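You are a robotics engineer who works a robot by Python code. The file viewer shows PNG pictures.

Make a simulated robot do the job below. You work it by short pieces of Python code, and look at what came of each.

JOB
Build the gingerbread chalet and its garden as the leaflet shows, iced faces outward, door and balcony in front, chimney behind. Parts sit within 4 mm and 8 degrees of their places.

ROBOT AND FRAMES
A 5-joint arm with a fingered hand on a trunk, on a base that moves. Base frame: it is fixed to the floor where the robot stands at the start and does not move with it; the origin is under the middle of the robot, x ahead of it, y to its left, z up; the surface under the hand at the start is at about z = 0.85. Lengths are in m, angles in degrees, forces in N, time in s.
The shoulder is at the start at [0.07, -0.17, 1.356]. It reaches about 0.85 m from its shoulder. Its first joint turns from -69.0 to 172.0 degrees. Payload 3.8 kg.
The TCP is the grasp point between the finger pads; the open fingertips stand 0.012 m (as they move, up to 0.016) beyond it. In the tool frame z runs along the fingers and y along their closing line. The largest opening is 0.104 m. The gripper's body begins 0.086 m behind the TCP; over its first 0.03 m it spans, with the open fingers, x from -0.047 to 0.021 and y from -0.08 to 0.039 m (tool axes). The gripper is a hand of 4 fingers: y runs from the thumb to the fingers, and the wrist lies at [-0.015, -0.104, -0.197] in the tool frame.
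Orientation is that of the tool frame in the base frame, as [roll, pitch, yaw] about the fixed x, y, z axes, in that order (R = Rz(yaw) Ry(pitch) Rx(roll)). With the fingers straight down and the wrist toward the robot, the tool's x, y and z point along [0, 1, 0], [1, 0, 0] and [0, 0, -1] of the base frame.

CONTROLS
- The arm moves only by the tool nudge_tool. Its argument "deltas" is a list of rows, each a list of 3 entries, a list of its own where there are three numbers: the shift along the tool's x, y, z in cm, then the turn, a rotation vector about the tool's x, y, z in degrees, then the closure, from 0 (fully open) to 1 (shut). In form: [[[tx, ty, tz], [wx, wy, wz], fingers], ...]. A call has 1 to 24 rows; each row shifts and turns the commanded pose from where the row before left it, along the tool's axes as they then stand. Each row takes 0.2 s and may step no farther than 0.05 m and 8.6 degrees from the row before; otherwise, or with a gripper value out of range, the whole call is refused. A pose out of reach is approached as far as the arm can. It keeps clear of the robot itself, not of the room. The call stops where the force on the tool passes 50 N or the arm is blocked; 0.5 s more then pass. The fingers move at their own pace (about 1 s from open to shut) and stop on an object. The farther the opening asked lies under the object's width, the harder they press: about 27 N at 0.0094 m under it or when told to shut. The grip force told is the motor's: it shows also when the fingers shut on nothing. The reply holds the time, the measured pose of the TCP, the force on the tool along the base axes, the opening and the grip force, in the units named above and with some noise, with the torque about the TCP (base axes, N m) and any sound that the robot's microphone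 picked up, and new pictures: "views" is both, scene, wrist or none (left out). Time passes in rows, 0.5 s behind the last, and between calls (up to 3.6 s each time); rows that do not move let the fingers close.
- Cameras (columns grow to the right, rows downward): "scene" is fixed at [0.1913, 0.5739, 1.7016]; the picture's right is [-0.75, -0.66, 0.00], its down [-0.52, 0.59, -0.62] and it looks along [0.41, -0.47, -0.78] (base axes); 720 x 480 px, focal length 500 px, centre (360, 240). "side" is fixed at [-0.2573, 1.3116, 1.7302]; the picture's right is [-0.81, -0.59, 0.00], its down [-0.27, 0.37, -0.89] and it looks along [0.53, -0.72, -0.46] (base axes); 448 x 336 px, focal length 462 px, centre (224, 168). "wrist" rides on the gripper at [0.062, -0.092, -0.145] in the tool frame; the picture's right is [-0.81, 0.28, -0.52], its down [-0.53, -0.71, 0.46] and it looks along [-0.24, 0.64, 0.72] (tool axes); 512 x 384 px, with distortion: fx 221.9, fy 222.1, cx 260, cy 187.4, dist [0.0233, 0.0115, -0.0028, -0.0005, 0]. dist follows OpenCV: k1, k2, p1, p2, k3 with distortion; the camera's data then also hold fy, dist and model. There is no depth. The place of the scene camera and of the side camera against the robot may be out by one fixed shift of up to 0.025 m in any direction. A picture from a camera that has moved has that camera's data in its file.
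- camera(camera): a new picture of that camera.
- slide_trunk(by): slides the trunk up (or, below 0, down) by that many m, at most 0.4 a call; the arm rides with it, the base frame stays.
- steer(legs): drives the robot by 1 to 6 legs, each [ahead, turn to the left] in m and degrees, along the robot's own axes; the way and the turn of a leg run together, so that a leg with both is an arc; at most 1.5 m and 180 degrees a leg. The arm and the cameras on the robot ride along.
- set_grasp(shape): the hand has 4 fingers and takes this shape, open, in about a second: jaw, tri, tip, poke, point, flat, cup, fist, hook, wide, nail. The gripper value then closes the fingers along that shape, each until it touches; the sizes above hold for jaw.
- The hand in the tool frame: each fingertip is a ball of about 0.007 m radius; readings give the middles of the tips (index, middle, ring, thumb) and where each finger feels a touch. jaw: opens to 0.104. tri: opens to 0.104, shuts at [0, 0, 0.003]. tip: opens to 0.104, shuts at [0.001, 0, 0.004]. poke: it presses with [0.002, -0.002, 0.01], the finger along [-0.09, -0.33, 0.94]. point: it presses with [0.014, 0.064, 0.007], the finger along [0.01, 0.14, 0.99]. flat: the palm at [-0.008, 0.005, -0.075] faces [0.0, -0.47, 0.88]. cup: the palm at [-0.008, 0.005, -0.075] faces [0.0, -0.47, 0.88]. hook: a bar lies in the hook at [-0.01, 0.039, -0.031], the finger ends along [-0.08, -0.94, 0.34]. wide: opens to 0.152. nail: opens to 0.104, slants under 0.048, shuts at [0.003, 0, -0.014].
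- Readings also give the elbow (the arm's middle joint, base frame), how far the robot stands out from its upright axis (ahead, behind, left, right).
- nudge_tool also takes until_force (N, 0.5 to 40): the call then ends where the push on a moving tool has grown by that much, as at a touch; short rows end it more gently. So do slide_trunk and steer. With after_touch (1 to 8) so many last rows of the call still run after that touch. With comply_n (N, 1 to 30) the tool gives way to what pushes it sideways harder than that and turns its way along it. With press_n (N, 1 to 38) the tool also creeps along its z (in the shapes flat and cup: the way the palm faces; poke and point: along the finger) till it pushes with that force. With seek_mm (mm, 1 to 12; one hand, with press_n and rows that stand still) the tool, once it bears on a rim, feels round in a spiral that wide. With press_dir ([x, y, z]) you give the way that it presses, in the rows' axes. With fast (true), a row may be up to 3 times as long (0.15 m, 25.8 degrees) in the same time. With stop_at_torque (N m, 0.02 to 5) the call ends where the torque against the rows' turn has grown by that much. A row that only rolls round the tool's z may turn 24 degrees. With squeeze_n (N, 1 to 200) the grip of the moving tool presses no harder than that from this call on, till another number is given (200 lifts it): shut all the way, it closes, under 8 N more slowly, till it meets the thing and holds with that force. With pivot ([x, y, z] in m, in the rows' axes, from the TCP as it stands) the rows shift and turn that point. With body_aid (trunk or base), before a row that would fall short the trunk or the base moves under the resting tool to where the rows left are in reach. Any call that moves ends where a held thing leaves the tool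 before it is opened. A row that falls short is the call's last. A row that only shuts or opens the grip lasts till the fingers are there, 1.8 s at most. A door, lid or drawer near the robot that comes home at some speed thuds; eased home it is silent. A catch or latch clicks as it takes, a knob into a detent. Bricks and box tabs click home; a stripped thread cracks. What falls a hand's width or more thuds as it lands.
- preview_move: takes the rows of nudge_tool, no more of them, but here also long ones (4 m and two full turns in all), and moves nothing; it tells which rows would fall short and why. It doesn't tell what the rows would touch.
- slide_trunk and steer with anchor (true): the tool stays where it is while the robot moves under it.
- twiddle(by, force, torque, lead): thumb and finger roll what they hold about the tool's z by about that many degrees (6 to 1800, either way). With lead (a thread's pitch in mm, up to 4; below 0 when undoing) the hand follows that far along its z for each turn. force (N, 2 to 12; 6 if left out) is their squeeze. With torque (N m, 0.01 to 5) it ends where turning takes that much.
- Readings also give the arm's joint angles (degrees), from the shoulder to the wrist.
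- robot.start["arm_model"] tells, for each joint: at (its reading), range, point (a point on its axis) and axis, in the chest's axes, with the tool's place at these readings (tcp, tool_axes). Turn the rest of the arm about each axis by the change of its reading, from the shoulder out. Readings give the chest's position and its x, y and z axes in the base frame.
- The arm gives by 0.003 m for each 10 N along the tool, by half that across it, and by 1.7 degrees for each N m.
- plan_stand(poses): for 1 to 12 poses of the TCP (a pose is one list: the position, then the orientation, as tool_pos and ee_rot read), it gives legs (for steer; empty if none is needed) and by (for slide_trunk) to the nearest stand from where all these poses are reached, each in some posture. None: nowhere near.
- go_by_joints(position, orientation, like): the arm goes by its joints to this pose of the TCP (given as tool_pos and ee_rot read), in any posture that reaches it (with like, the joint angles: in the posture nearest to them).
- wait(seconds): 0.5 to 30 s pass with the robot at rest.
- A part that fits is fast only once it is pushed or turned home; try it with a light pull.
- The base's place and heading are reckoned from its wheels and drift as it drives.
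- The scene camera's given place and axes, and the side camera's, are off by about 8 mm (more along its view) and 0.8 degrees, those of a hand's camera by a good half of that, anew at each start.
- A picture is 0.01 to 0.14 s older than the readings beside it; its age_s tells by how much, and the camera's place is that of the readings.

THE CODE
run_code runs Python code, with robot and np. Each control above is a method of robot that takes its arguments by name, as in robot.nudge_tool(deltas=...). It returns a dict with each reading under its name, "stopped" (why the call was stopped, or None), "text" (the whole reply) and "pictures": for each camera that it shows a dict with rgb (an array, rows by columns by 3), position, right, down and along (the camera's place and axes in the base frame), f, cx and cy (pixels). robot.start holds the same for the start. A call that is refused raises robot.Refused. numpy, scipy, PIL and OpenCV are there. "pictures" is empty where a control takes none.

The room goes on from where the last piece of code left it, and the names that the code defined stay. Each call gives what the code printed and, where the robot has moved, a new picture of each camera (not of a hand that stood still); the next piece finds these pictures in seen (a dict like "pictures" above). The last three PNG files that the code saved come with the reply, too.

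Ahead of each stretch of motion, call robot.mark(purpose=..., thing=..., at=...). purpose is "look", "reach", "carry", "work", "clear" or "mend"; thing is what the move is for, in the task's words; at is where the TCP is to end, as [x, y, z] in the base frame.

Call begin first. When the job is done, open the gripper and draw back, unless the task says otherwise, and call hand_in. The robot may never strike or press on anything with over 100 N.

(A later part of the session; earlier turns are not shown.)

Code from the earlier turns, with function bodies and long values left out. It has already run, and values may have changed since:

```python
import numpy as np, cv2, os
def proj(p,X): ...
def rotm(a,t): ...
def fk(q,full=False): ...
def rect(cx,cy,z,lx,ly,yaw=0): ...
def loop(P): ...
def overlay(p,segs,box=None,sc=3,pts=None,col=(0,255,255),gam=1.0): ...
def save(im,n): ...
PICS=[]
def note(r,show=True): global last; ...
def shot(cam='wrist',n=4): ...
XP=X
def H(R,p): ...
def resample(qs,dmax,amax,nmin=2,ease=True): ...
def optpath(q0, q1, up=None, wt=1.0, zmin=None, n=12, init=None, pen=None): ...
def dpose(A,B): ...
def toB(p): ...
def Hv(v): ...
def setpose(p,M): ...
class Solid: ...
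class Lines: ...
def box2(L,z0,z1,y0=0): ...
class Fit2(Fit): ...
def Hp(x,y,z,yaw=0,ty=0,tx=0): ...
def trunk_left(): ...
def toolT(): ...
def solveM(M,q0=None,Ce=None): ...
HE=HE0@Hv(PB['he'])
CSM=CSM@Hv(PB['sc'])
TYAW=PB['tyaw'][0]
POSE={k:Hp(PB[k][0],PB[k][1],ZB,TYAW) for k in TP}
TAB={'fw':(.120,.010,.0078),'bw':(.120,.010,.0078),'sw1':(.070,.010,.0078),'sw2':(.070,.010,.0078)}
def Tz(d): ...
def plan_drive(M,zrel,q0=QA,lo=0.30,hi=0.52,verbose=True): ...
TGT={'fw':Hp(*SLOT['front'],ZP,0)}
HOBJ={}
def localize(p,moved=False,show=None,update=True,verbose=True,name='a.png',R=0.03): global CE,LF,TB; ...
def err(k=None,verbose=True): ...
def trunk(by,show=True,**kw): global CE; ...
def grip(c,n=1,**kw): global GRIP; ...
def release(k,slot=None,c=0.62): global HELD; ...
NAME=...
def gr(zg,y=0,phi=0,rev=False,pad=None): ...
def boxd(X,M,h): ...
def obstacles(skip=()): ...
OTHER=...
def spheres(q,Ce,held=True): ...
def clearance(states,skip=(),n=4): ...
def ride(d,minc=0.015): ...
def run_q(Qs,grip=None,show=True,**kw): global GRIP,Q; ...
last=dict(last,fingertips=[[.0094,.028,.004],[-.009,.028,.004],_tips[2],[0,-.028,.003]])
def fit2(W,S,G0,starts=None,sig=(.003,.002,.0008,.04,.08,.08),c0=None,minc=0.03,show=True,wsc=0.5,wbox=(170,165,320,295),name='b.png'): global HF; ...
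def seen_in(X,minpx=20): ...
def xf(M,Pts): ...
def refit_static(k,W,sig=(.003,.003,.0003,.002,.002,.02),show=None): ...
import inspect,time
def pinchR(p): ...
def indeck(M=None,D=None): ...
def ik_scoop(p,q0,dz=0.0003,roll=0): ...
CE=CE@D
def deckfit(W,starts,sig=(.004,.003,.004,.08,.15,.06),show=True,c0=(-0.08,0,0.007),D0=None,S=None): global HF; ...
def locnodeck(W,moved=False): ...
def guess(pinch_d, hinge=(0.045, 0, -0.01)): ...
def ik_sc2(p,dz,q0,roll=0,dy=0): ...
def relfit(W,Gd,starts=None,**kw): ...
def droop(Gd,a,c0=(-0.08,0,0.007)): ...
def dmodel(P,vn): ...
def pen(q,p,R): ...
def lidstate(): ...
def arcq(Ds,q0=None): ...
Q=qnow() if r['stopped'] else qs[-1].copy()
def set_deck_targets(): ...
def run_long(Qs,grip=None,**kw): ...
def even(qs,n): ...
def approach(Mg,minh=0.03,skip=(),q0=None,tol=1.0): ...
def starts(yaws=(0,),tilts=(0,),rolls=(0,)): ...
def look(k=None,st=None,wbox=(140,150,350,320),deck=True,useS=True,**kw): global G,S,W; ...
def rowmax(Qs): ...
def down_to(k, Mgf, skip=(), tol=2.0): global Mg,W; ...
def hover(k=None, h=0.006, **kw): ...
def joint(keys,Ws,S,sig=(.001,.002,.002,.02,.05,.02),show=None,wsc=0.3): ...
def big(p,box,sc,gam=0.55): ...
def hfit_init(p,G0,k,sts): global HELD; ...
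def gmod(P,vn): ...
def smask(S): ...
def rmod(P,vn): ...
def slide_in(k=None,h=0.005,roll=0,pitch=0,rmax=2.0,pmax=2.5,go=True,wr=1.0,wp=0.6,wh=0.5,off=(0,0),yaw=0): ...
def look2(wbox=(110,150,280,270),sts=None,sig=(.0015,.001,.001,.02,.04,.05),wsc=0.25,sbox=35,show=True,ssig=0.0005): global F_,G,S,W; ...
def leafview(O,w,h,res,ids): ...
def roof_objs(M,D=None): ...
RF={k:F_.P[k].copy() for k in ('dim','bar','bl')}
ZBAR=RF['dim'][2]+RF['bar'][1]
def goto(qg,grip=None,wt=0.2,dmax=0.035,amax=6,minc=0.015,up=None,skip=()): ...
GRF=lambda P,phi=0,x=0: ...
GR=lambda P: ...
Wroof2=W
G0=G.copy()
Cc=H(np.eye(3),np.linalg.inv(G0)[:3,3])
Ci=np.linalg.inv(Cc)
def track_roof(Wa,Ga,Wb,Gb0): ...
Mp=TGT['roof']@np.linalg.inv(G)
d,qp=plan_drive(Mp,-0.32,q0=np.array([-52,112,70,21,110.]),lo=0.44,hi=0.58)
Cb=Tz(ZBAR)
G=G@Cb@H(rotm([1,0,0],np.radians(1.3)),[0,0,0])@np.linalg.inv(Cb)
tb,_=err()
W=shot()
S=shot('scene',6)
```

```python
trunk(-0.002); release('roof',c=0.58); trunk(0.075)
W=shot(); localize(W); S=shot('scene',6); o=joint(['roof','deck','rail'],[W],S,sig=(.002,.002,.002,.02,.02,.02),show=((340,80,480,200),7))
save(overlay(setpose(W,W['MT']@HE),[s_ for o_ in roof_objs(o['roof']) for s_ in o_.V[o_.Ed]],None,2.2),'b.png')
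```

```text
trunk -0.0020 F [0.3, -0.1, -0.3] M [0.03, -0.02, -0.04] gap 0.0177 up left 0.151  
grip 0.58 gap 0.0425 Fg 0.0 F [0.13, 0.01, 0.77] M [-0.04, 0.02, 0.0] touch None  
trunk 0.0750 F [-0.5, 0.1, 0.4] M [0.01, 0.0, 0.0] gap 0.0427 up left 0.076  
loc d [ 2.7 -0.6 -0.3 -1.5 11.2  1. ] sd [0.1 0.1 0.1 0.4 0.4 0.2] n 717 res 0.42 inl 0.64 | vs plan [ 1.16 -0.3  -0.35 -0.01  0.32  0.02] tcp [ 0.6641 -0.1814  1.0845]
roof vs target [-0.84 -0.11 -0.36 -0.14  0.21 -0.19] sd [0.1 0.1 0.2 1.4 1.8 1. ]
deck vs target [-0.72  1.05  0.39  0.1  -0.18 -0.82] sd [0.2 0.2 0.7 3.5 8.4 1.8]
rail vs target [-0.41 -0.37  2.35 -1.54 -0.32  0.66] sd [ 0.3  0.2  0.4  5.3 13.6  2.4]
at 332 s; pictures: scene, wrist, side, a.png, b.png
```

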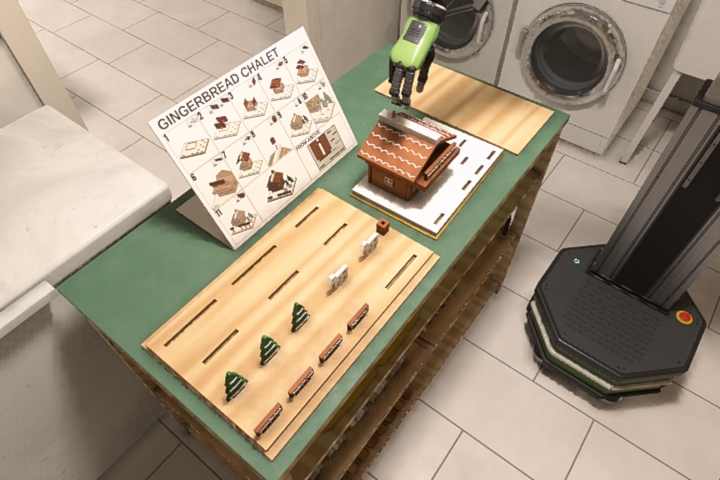

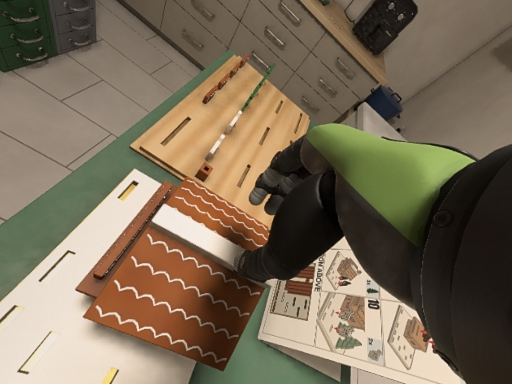

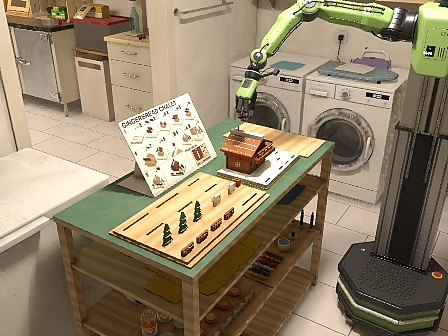

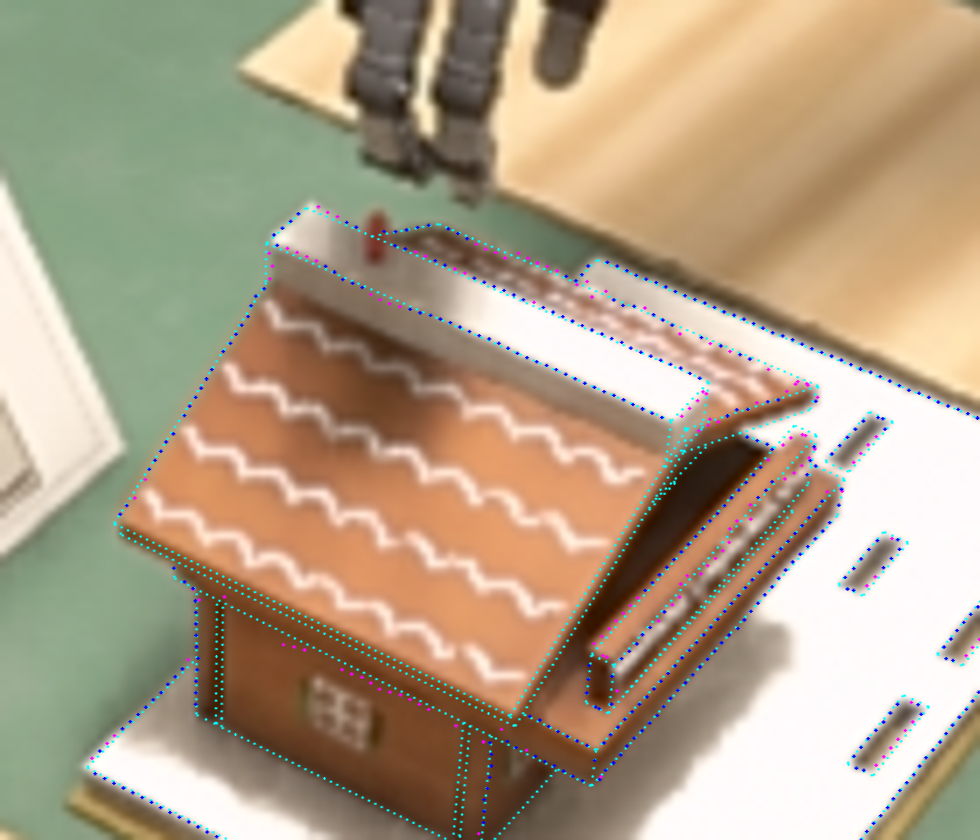

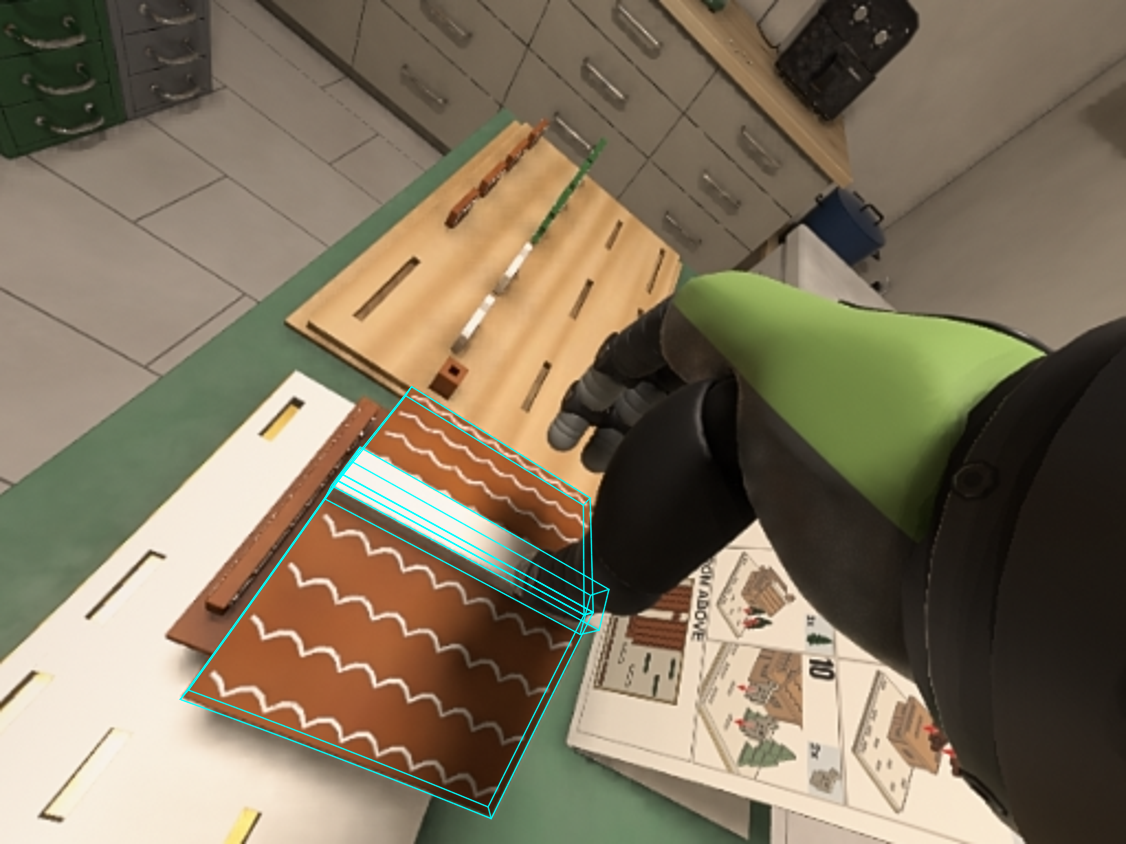

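```python
Rn=o['roof']; POSE['roof']=Hp(*Rn[:3,3],np.arctan2(Rn[1,0],Rn[0,0])); localize(W)
print(XP['chim'])
X=np.array([[0.608,-0.012,0.896],[0.62,0,0.872],[0.596,-0.024,0.872]]); cand=[t for t in seen_in(X) if t[1]==1]; cand.sort(key=lambda t:t[2]); print([(t[0],float(t[2])) for t in cand])
def tiles(ids,P,half=0.03,n=300,segs=None,gam=0.7):
    out=[]
    for i in ids:
        p=PICS[i]; c=setpose(p,p['MT']@HE) if p['cam']=='wrist' else setpose(p,CSM); u=proj(c,P)[0]; r=int(max(8,half*c['f']/((P-c['position'])@c['along'])*1.15))
        u=np.round(u).astype(int); im=overlay(c,segs or [],(u[0]-r,u[1]-r,u[0]+r,u[1]+r),n/(2*r),gam=gam); im=cv2.resize(im,(n,n)); cv2.putText(im,str(i),(3,18),0,0.6,(0,0,255),2); out.append(im)
    k=1950//n
    while len(out)%k: out.append(np.zeros_like(out[0]))
    return np.vstack([np.hstack(out[j:j+k]) for j in range(0,len(out),k)])
save(tiles([t[0] for t in cand[:18]],np.array([0.608,-0.012,0.885]),n=320),'a.png')
```

```text
loc d [-1.1 -0.2 -0.2 -0.2  6.3 -0.3] sd [0.1 0.1 0.1 0.4 0.4 0.2] n 743 res 0.19 inl 0.79 | vs plan [-1.14 -0.25  0.17  0.07 -0.28 -0.02] tcp [ 0.6629 -0.1816  1.0846]
[ 0.6076 -0.0118  0.8956]
[(15, 0.17), (16, 0.17), (14, 0.19), (111, 0.2), (113, 0.2), (114, 0.2), (119, 0.2), (118, 0.21), (33, 0.22), (107, 0.22), (109, 0.22), (17, 0.23), (116, 0.23), (32, 0.24), (48, 0.24), (141, 0.24), (142, 0.24), (46, 0.25), (139, 0.25), (37, 0.26), (38, 0.26), (39, 0.26), (40, 0.26), (41, 0.26), (42, 0.26), (43, 0.26), (44, 0.26), (100, 0.28), (137, 0.29), (36, 0.31), (144, 0.31), (23, 0.32), (31, 0.32), (34, 0.33), (64, 0.33), (61, 0.34), (63, 0.34), (117, 0.34), (50, 0.35), (60, 0.37), (131, 0.37), (157, 0.37), (58, 0.39), (155, 0.39), (66, 0.41), (159, 0.42), (154, 0.44), (35, 0.45), (57, 0.49), (24, 0.53), (70, 0.56)]
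at 332 s; pictures: a.png
```

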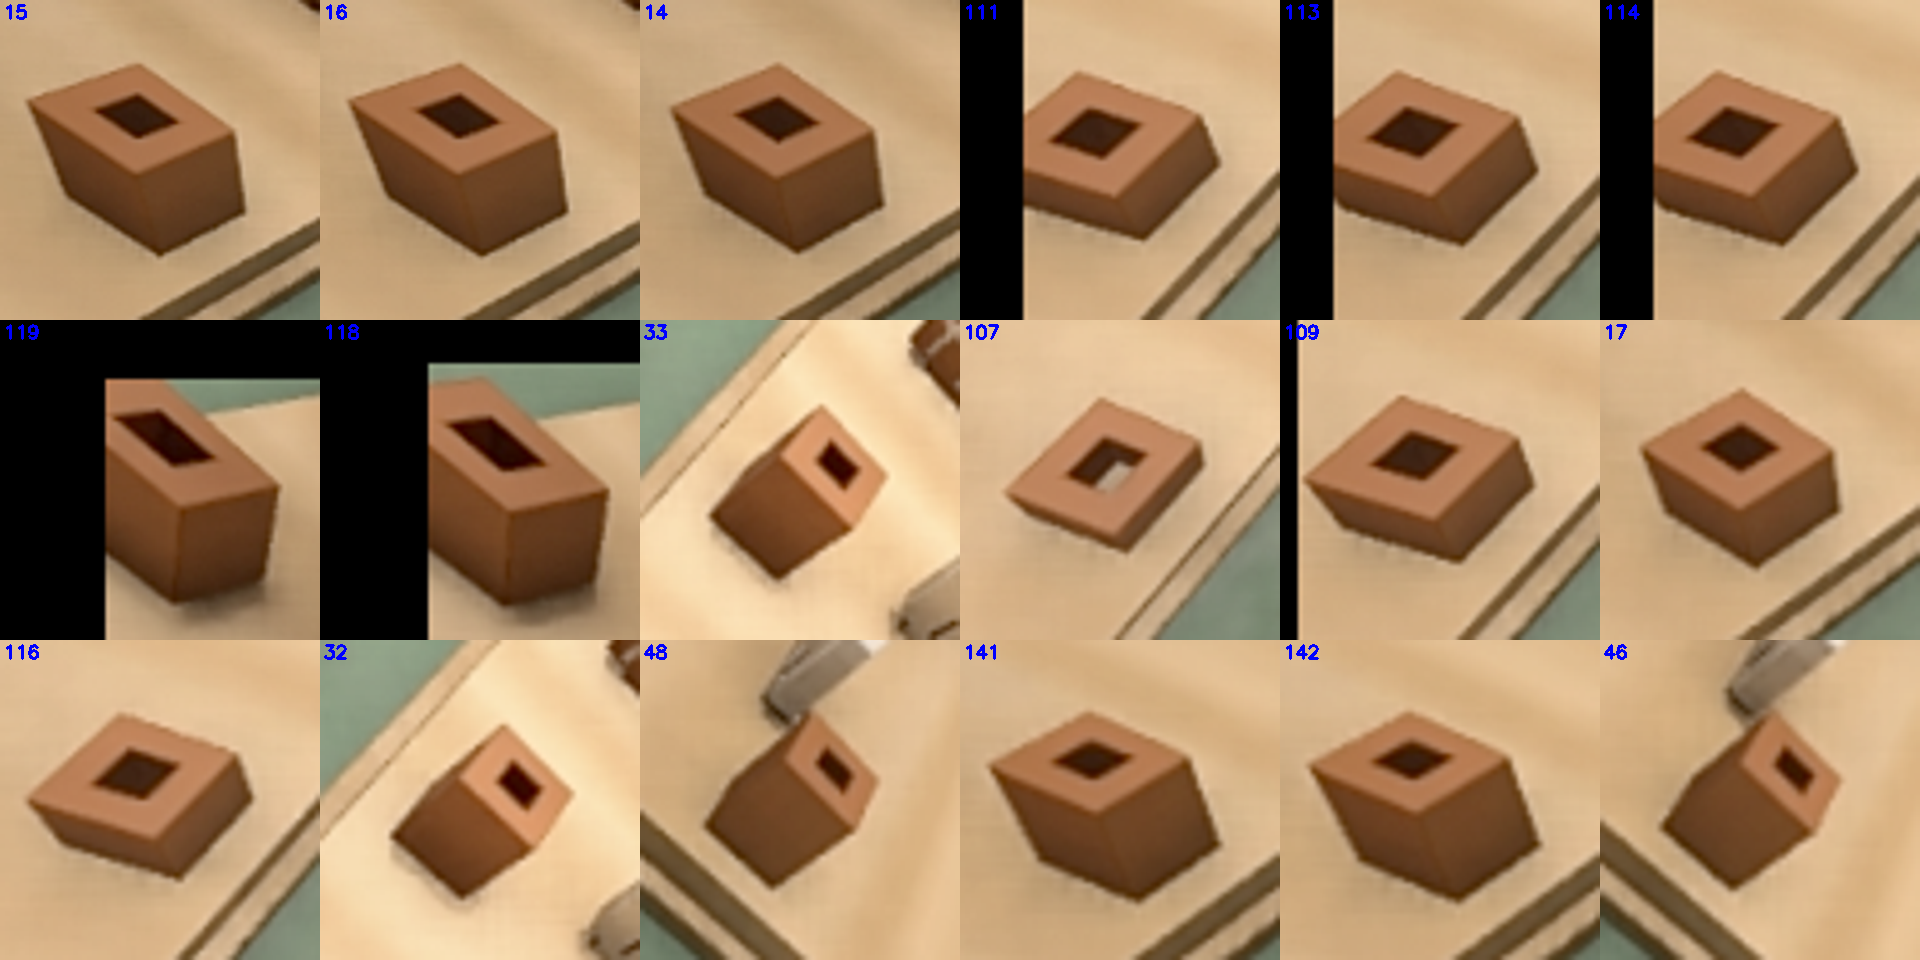

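```python
CH=np.array([0.022,0.025,0.0085])
def chim_objs(M,D=None):
    a,h,b=CH if D is None else D
    return [Solid(box2(a,0,h),-a/2,a/2,M,name='chim'),Lines(loop(xf(M,rect(0,0,h,b,b))),'hole')]
def multi(ids,par,model,csig=(.0004,.0004,.0006,.001,.001,.001),rng=(4,2.5,1.5,1.0),step=1.5,minc=0.05,**kw):
    par=dict(par); views={}
    for i in ids:
        if PICS[i]['cam']=='wrist':
            par['c%d'%i]=(np.zeros(6),csig); views[str(i)]=(PICS[i],(lambda i:lambda P:setpose(PICS[i],PICS[i]['MT']@Hv(P['c%d'%i])@HE))(i),0.2)
        else: views[str(i)]=(PICS[i],(lambda i:lambda P:setpose(PICS[i],CSM))(i),0.4)
    F=Fit2(par,model,views); F.run(rng,step=step,minc=minc,**kw)
    for k in F.P:
        if not (k[0]=='c' and k[1:].isdigit()): print(k,(F.P[k]*1000).round(1),'sd',(F.sd[k]*1000).round(1))
    print([round(float(np.median(np.abs(F.vres(F.P,v)))*1.48),2) for v in F.views]); return F
M0=Hp(0.6076,-0.0118,0.871,TYAW)
F_=multi([15,33,107,109,116,32,141,139,37,17,137],{'g':(np.zeros(6),[.003,.003,.002,.001,.001,.1]),'d':(CH,[.003,.004,.002])},lambda P,vn:chim_objs(M0@Hv(P['g']),P['d']))
CH=F_.P['d'].copy(); M=M0@Hv(F_.P['g']); POSE['chim']=Hp(*M[:3,3],np.arctan2(M[1,0],M[0,0])); HOBJ['chim']=chim_objs; print(POSE['chim'].round(4),np.degrees(np.arctan2(M[1,0],M[0,0])))
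# the peg, in the roof's frame, from pictures taken while the roof lay on the board
Rb=Hp(0.596,-0.5145,0.8661,np.arctan2(-0.9638,-0.2667)); pegT=xf(Rb,[0.04,0,ZBAR+0.008])
ids=[70,83,109,111,93]+[i for i,p in enumerate(PICS) if p is Wroof2]; print(ids)
segs=[xf(Rb,[[0.04,0,ZBAR],[0.04,0,ZBAR+0.016]])]+loop(xf(Rb,rect(0,0,ZBAR,RF['bl'][0],RF['bar'][0])))
save(tiles(ids,pegT,half=0.02,n=320,segs=segs),'a.png')
```

```text
g [ 0.6  2.  -3.9  0.4  0.2 -0.3] sd [0.2 0.2 0.3 0.8 0.7 1.7]
d [20.  28.2  8.8] sd [0.  0.1 0. ]
[0.08, 0.11, 0.15, 0.12, 0.1, 0.09, 0.08, 0.08, 0.14, 0.07, 0.08]
[[ 0.9996  0.03    0.      0.6082]
 [-0.03    0.9996  0.     -0.0098]
 [ 0.      0.      1.      0.8671]
 [ 0.      0.      0.      1.    ]] -1.7171760376820657
[70, 83, 109, 111, 93, 146]
at 332 s; pictures: a.png
```

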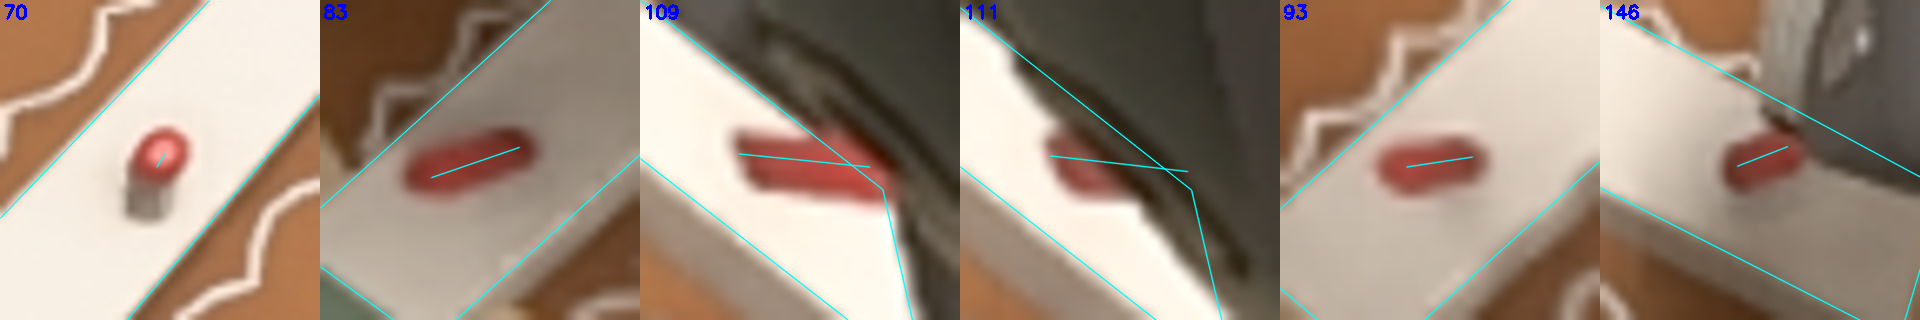

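```python
NAME.update(tr1='tree',tr2='tree',tr3='tree',sh1='sheep',sh2='sheep',fe1='fence',fe2='fence',fe3='fence',fe4='fence')
OTHER['sh']=(Hp(0.606,0.107,0.895,TYAW),np.array([0.008,0.08,0.027])); OTHER.pop('roof',None); OTHER.pop('deck',None)
OTHER['peg']=(POSE['roof']@Hp(0.04,0,ZBAR+0.009),np.array([.0035,.0035,.009]))
TGT['chim']=POSE['roof']@Hp(0.04,0,ZBAR); TAB['chim']=(0.02,0.0,0.02)
GR=lambda P:P@gr(0.021); Mg=GR(POSE['chim']); d,qg=plan_drive(Mg,-0.41,q0=np.array([15,35,85,-97,78.]),lo=0.40,hi=0.56)
plan_drive(GR(TGT['chim']),-0.38,q0=np.array([30,45,60,-90,62.]),lo=0.40,hi=0.56)
robot.mark(purpose='reach',thing=NAME['chim'],at=toB(Mg[:3,3]))
W=ride(d); q,dz=solveM(Mg,qg); print(q,dz,fk(q)[0])
qs=optpath(Q,q,wt=0.2,zmin=fk(q)[0][2]-0.002,n=12); Qs=resample(qs,0.04,7.5); print(len(Qs)-1); clearance([(x,CE) for x in Qs])
```

```text
drive 0.191 q [ 15.  38.  87. -97.  80.] zrel -0.412 xrel 0.464 yrel -0.514
drive -0.023 q [ 33.  42.  59. -84.  67.] zrel -0.376 xrel 0.512 yrel -0.614
clear: [('peg', 0.052, 0), ('roof', 0.058, 2), ('g2', 0.084, 2), ('g1', 0.085, 0)]
drove [ 0.194 -0.002] -0.1  
coarse [154.7342  -0.0015  -0.0015   0.0075] of 329
loc d [-2.6 -0.5 -1.2  0.2  1.2  1.9] sd [0.2 0.1 0.2 0.7 0.9 0.2] n 319 res 0.35 inl 0.64 | vs plan [-3.16 -0.09  1.23  0.16 -0.29  0.12] tcp [0.6718 0.0107 1.0857]
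base [ 0.075 -0.448  1.411 87.21 ]
[ 14.069   37.8971  85.7958 -96.5051  80.416 ] -0.10342491511605428 [ 0.4617 -0.5135 -0.4199]
16
clear: [('roof', -0.002, 9), ('g1', 0.026, 8), ('deck', 0.051, 8), ('rail', 0.058, 9)]
at 334 s; pictures: scene, wrist, side
```

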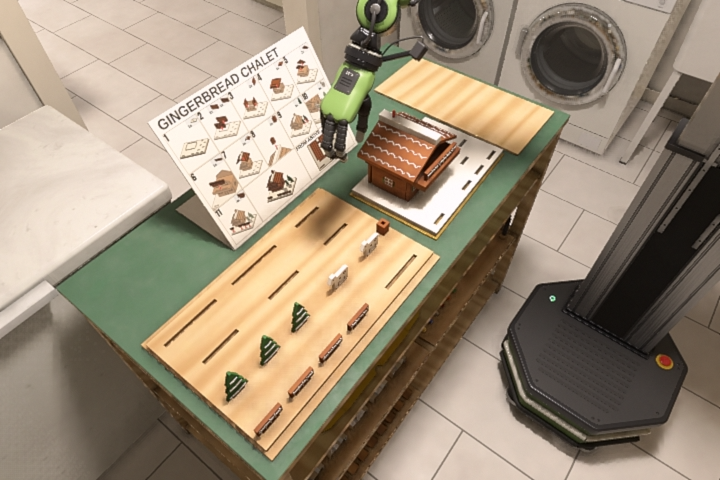

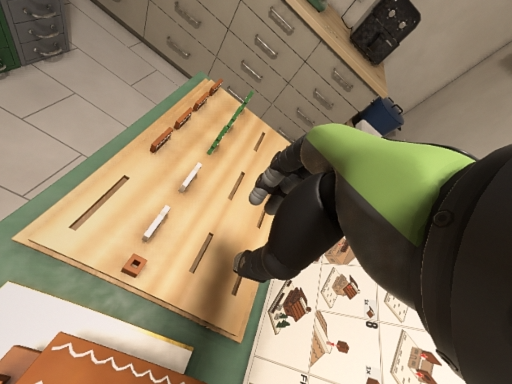

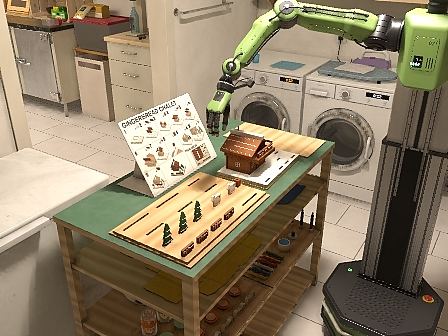

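```python
_obst0=obstacles if '_obst0' not in globals() else _obst0
def obstacles(skip=()):
    O=_obst0(skip)
    if 'roof' in O:
        for k in ('roof','g1','g2'): O.pop(k,None)
        L,hw,hz,t=RF['dim']; al=np.arctan2(hz,hw); M=POSE['roof']
        for s_ in (1,-1): O['slab%d'%s_]=(M@H(rotm([1,0,0],-s_*al),[0,s_*hw/2,hz/2])@Tz(-0.015),np.array([L/2,np.hypot(hw,hz)/2,0.016]))
        if 'bar' not in skip: O['bar']=(M@Tz(ZBAR-0.008),np.array([L/2,0.0107,0.008]))
    return O
def safepath(qg,margin=0.03,wt=0.2,up=None,n=12,skip=()):
    O=[v for k,v in obstacles(skip).items() if k!='table']; C0=CE.copy()
    def pen(q,p,R):
        S_=spheres(q,C0); return np.array([400*max(0,margin-(boxd(S_[:,:3],M,h)-S_[:,3]).min()) for M,h in O])
    qs=optpath(Q,qg,up=up,wt=wt,zmin=min(fk(Q)[0][2],fk(qg)[0][2])-0.002,n=n)
    if clearance([(x,CE) for x in qs],skip)<margin-0.005: qs=optpath(Q,qg,up=up,wt=wt,zmin=min(fk(Q)[0][2],fk(qg)[0][2])-0.002,n=n,init=qs,pen=pen)
    return qs
t0=time.time(); qs=safepath(q); Qs=resample(qs,0.04,7.5); print(len(Qs)-1,time.time()-t0); c=clearance([(x,CE) for x in Qs]); assert c>0.02
run_q(Qs,0.58); W=shot(); localize(W,show=True); print(dpose(toolT(),Mg))
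```

```text
clear: [('slab1', 0.029, 7), ('deck', 0.051, 7), ('rail', 0.058, 7), ('bar', 0.062, 6)]
16 2.444859027862549
clear: [('slab1', 0.029, 8), ('deck', 0.051, 8), ('rail', 0.058, 9), ('bar', 0.062, 7)]
arm 16 rows; joints-cmd [ 0.3 -0.2 -0.3 -0.1 -0.2] F [0.2, -0.1, 0.5] gap 0.043 
loc d [ 0.3  0.7 -1.  -1.9  1.4 -0.1] sd [0.1 0.1 0.2 0.7 0.6 0.4] n 514 res 0.23 inl 0.74 | vs plan [-0.54  3.95 -2.27 -0.35  0.18 -0.07] tcp [ 0.6089 -0.0059  0.9893]
[   0.54   -3.95 -101.15    0.35   -0.18    0.07]
at 338 s; pictures: scene, wrist, side, a.png
```

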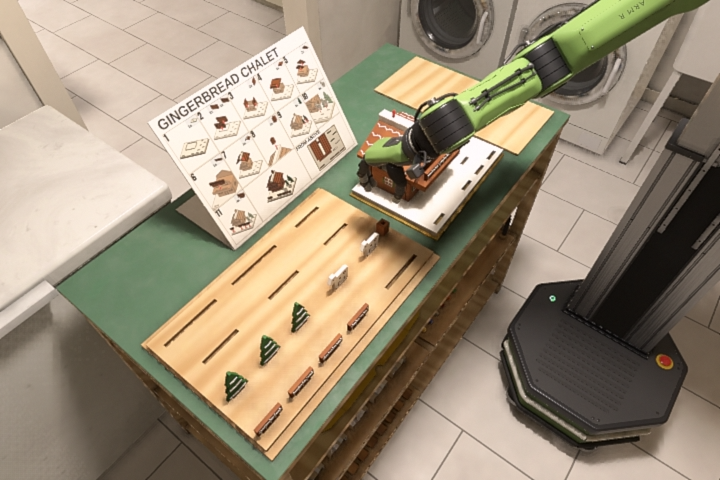

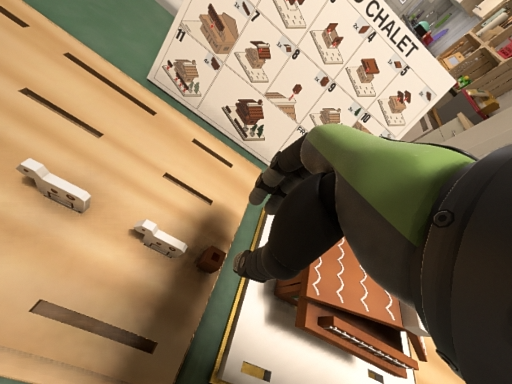

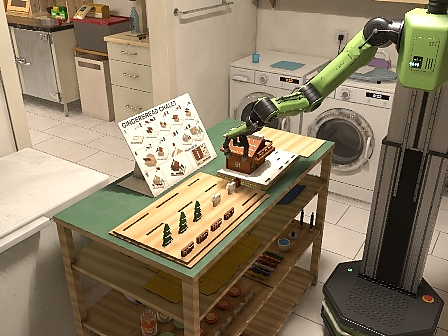

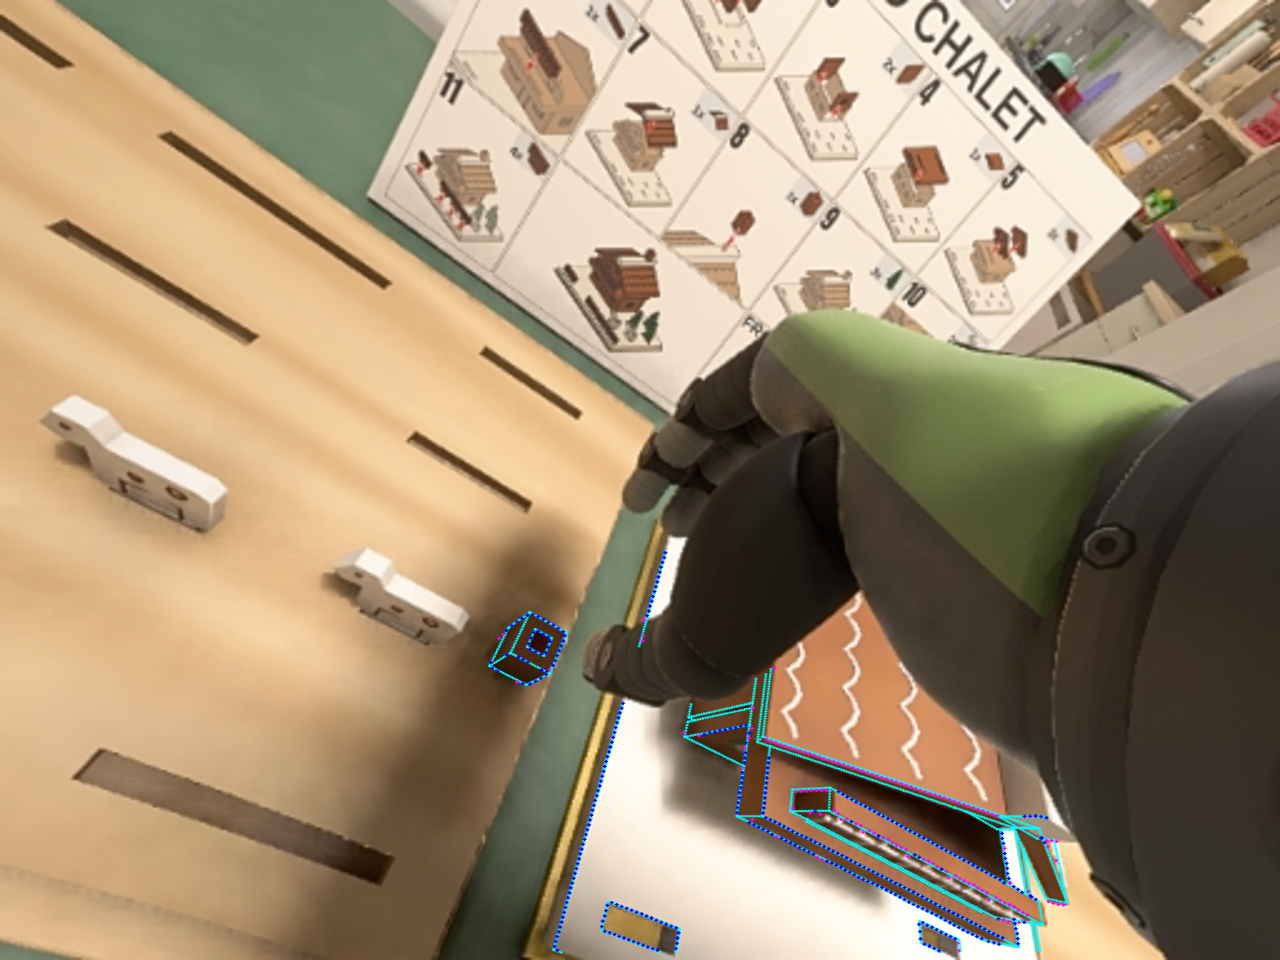

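```python
approach(Mg); e=dpose(toolT(),Mg); trunk(e[2]/1000+0.028)
W=shot(); localize(W); P=refit_static('chim',W,sig=(.002,.002,.0005,.003,.003,.01),show=((190,190,300,290),8)); print(dpose(toolT(),GR(P)))
```

```text
off [   0.54   -3.95 -101.15    0.35   -0.18    0.07]
target q [ 13.  38.  85. -95.  81.] zrel -0.429 dz -0.0922 rows 3
clear: [('slab1', 0.059, 3), ('sh', 0.061, 3), ('chim', 0.076, 3), ('deck', 0.082, 3)]
arm 3 rows; joints-cmd [-0.3  0.1  0.2 -0.   0.1] F [-0.1, 0.2, 0.0] gap 0.043 
trunk -0.0642 F [0.6, -0.3, 0.2] M [0.04, 0.0, -0.02] gap 0.043 up left 0.139  
loc d [-0.4 -0.9 -1.6 -0.9  2.3 -1.4] sd [0.1 0.1 0.1 1.2 0.8 0.6] n 355 res 0.28 inl 0.76 | vs plan [ 0.57 -1.47  0.81 -0.09 -0.16 -0.14] tcp [ 0.61   -0.0113  0.9169]
chim moved [-0.1 -0.   0.  -1.   1.2 -4.6] sd [0.2 0.1 0.4 2.4 2.8 4.6] n 58 res 0.12
[ -0.64   1.48 -28.78   0.04   0.23  -0.12]
at 340 s; pictures: scene, wrist, side, c.png
```

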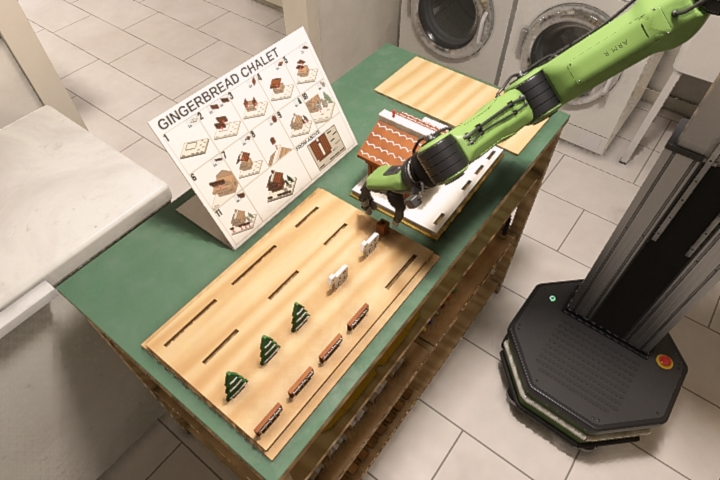

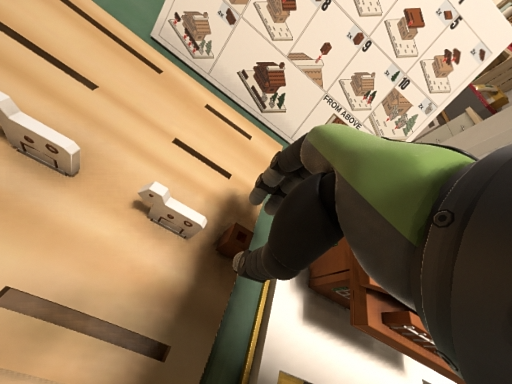

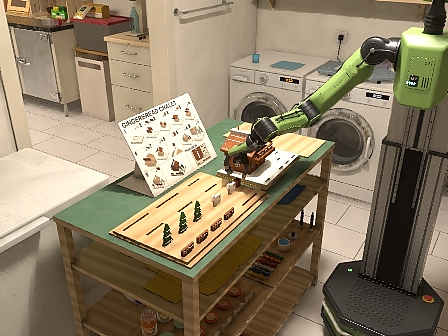

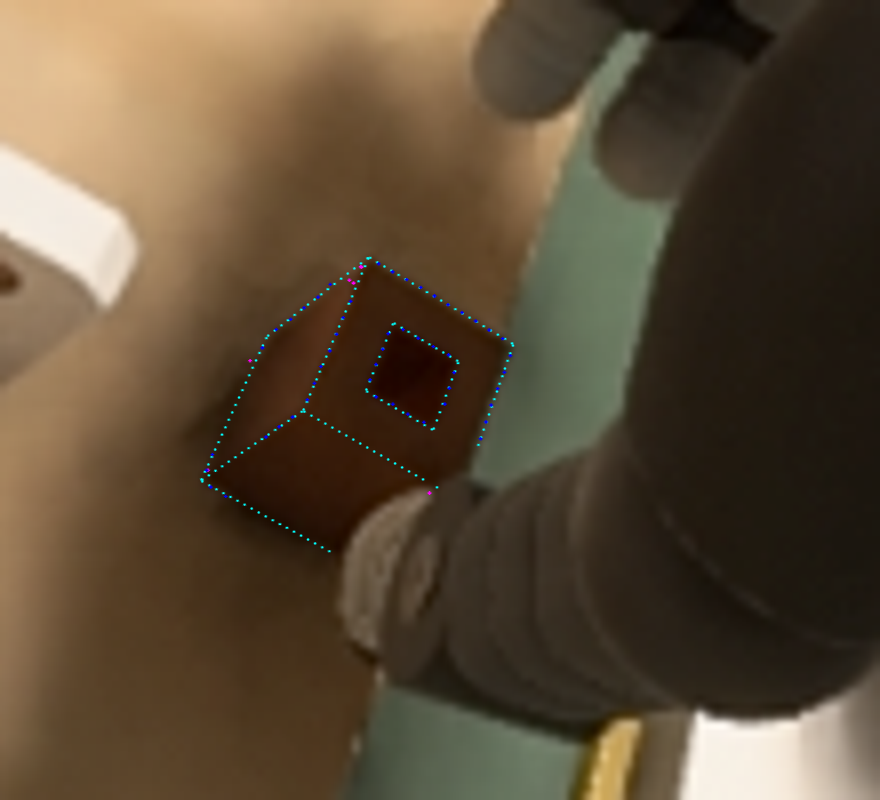

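```python
POSE['chim']=P; GR=lambda P:P@gr(0.021,pad=H(np.eye(3),[0,-0.0004,0]))
approach(GR(P),minh=0.015,skip=('chim',)); down_to('chim',GR); Wc=W
G=np.linalg.inv(toolT())@POSE['chim']; grip(1.0,n=2,squeeze_n=7); HELD='chim'; G0=G.copy()
robot.mark(purpose='carry',thing=NAME['chim'],at=toB((TGT['chim']@np.linalg.inv(G))[:3,3]))
trunk(min(0.16,trunk_left()[1]-0.004)); print(last.get('touch'),last['grip_force'])
W=shot(); localize(W); G=fit2(W,None,G0,starts=starts((-6,0,6),(-4,4),(-4,4)),sig=(.002,.002,.001,.1,.1,.15),wbox=(205,185,295,265)); print(dpose(toolT()@G0,toolT()@G))
```

```text
off [ -1.44   1.5  -28.78   0.04   0.23  -0.12]
target q [ 13.  38.  86. -95.  81.] zrel -0.428 dz -0.0294 rows 3
clear: [('sh', 0.032, 3), ('slab1', 0.033, 0), ('table', 0.035, 0), ('deck', 0.049, 0)]
arm 3 rows; joints-cmd [-0.  -0.  -0.   0.1 -0.1] F [-0.5, 0.4, -0.2] gap 0.043 
chim moved [-0.6 -0.1  0.2  0.5  1.2 -2.1] sd [0.3 0.2 0.4 2.4 2.8 4.4] n 59 res 0.12
to grasp [ -0.53  -0.06 -29.17   0.03   0.07  -0.12]
clear: [('table', 0.007, 5), ('sh', 0.028, 4), ('slab1', 0.03, 5), ('deck', 0.049, 5)]
trunk -0.0292 F [0.9, 0.5, -0.2] M [-0.01, 0.0, 0.0] gap 0.043 up left 0.169  
chim moved [ 1.3 -0.  -1.5 -1.   0.3 -2.5] sd [0.3 0.1 0.4 2.3 2.6 4.3] n 52 res 0.14
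at grasp [ 0.77 -0.13 -1.52 -0.02  0.09 -0.26]
grip 1.0 gap 0.0168 Fg 7.5 F [-0.16, -0.04, 0.19] M [-0.01, -0.01, 0.0] touch [[0.0095, 0.0117, 0.0031], [-0.0093, 0.0094, 0.0035], None, [0.0004, -0.009, 0.0023]]  
trunk 0.1600 F [-0.2, 0.5, -0.2] M [0.01, -0.06, -0.05] gap 0.0167 up left 0.009  
[[0.0102, 0.0114, 0.003], [-0.0091, 0.0097, 0.0041], None, [-0.0007, -0.0084, 0.0029]] 6.7
loc d [ 1.3  1.1 -1.5 -2.6  6.   1.5] sd [0.1 0.1 0.1 0.4 0.6 0.5] n 508 res 0.25 inl 0.83 | vs plan [ 0.35  0.47 -1.86 -0.08  0.32  0.27] tcp [ 0.6089 -0.0093  1.0465]
held d [  1.6  -0.8   0.1   5.5  18.3 -50.8] sd [ 0.5  0.3  0.8  3.6 11.6  5.1] ['W n76 res0.07']
[ 1.2  -0.74  0.08  0.33  1.03 -2.92]
at 346 s; pictures: scene, wrist, side, b.png
```

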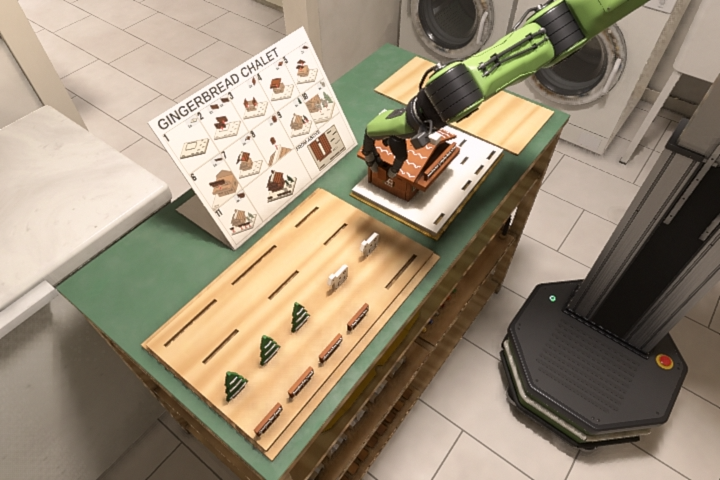

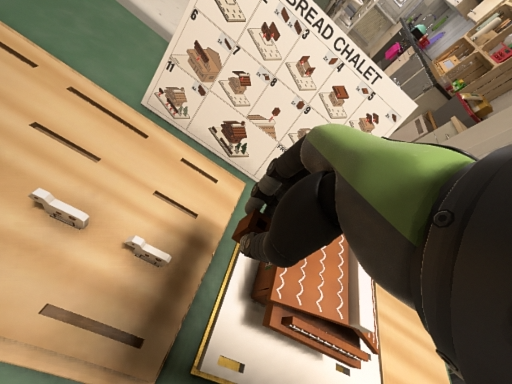

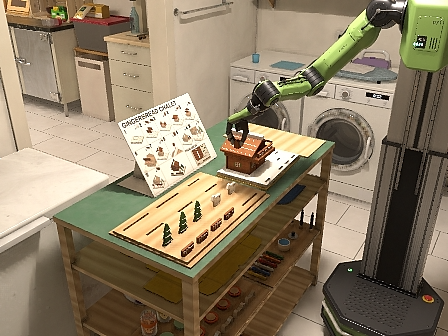

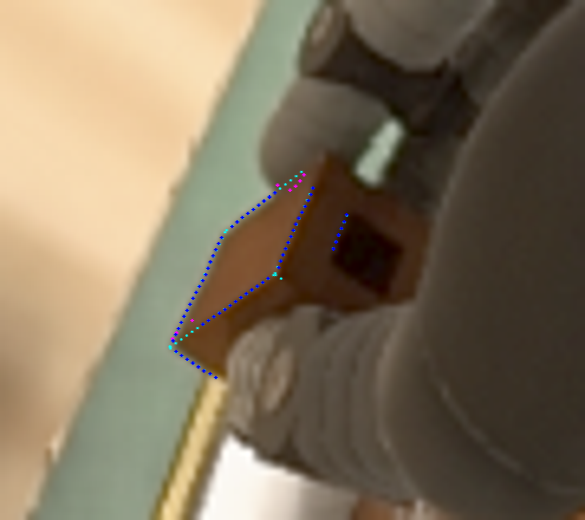

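```python
Mp=TGT['chim']@np.linalg.inv(G); d,qp=plan_drive(Mp,-0.385,q0=np.array([33,42,59,-84,67.]),lo=0.44,hi=0.58)
goto(qp,wt=0.4,up=G[:3,2],dmax=0.03,amax=5); W=ride(d); save(LF.show('W',None,2.2),'a.png')
P=refit_static('roof',W,sig=(.0015,.0015,.0007,.003,.003,.01)); print(dpose(POSE['roof'],P))
look2(wbox=(205,185,295,285),sts=starts((-3,0,3),(0,)),sig=(.001,.001,.0007,.03,.03,.06),sbox=25); print(solveM(TGT['chim']@np.linalg.inv(G)))
```

```text
drive -0.219 q [ 30.  41.  61. -81.  66.] zrel -0.387 xrel 0.512 yrel -0.611
clear: [('slab1', 0.093, 0), ('sh', 0.106, 0), ('deck', 0.116, 0), ('rail', 0.117, 0)]
arm 7 rows; joints-cmd [ 0.2  0.1  0.2 -0.1 -0. ] F [0.0, 0.5, 1.2] gap 0.0167 
clear: [('peg', 0.035, 9), ('bar', 0.053, 8), ('slab1', 0.062, 9), ('slab-1', 0.062, 9)]
drove [-0.218  0.002] -0.6  
coarse [279.5432  -0.0045   0.006    0.015 ] of 506
loc d [-4.1  6.7  1.   1.2  1.4  6.7] sd [0.1 0.1 0.1 0.4 0.8 0.4] n 599 res 0.17 inl 0.96 | vs plan [-3.6   6.33  2.53  0.31 -0.47  0.41] tcp [ 0.6997 -0.179   1.0919]
base [ 0.063 -0.659  1.477 86.979]
roof moved [-1.   0.3  0.8  1.5 -3.6  2.3] sd [0.1 0.1 0.1 1.  2.  1.1] n 399 res 0.19
[-1.01  0.26  0.81  0.08 -0.21  0.13]
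loc d [ 0.8 -0.1  0.4  0.3  2.9 -1.9] sd [0.1 0.1 0.1 0.4 0.9 0.4] n 648 res 0.16 inl 0.87 | vs plan [ 0.82 -0.14 -0.67 -0.05  0.08 -0.11] tcp [ 0.7005 -0.1791  1.0912]
held d [-0.   0.1 -0.  -2.3 -4.2  4. ] sd [0.3 0.2 0.5 3.6 9.8 5.1] score [54. 16.]
tab bottom vs slot mm (across,along,up) [ 1.37  0.61 54.39] rot deg [ 0.13 -0.63 -0.1 ]
(array([ 30.3441,  40.8734,  59.2255, -79.6475,  66.314 ]), np.float64(-0.041514757364565225))
at 350 s; pictures: scene, wrist, side, a.png, b.png
```

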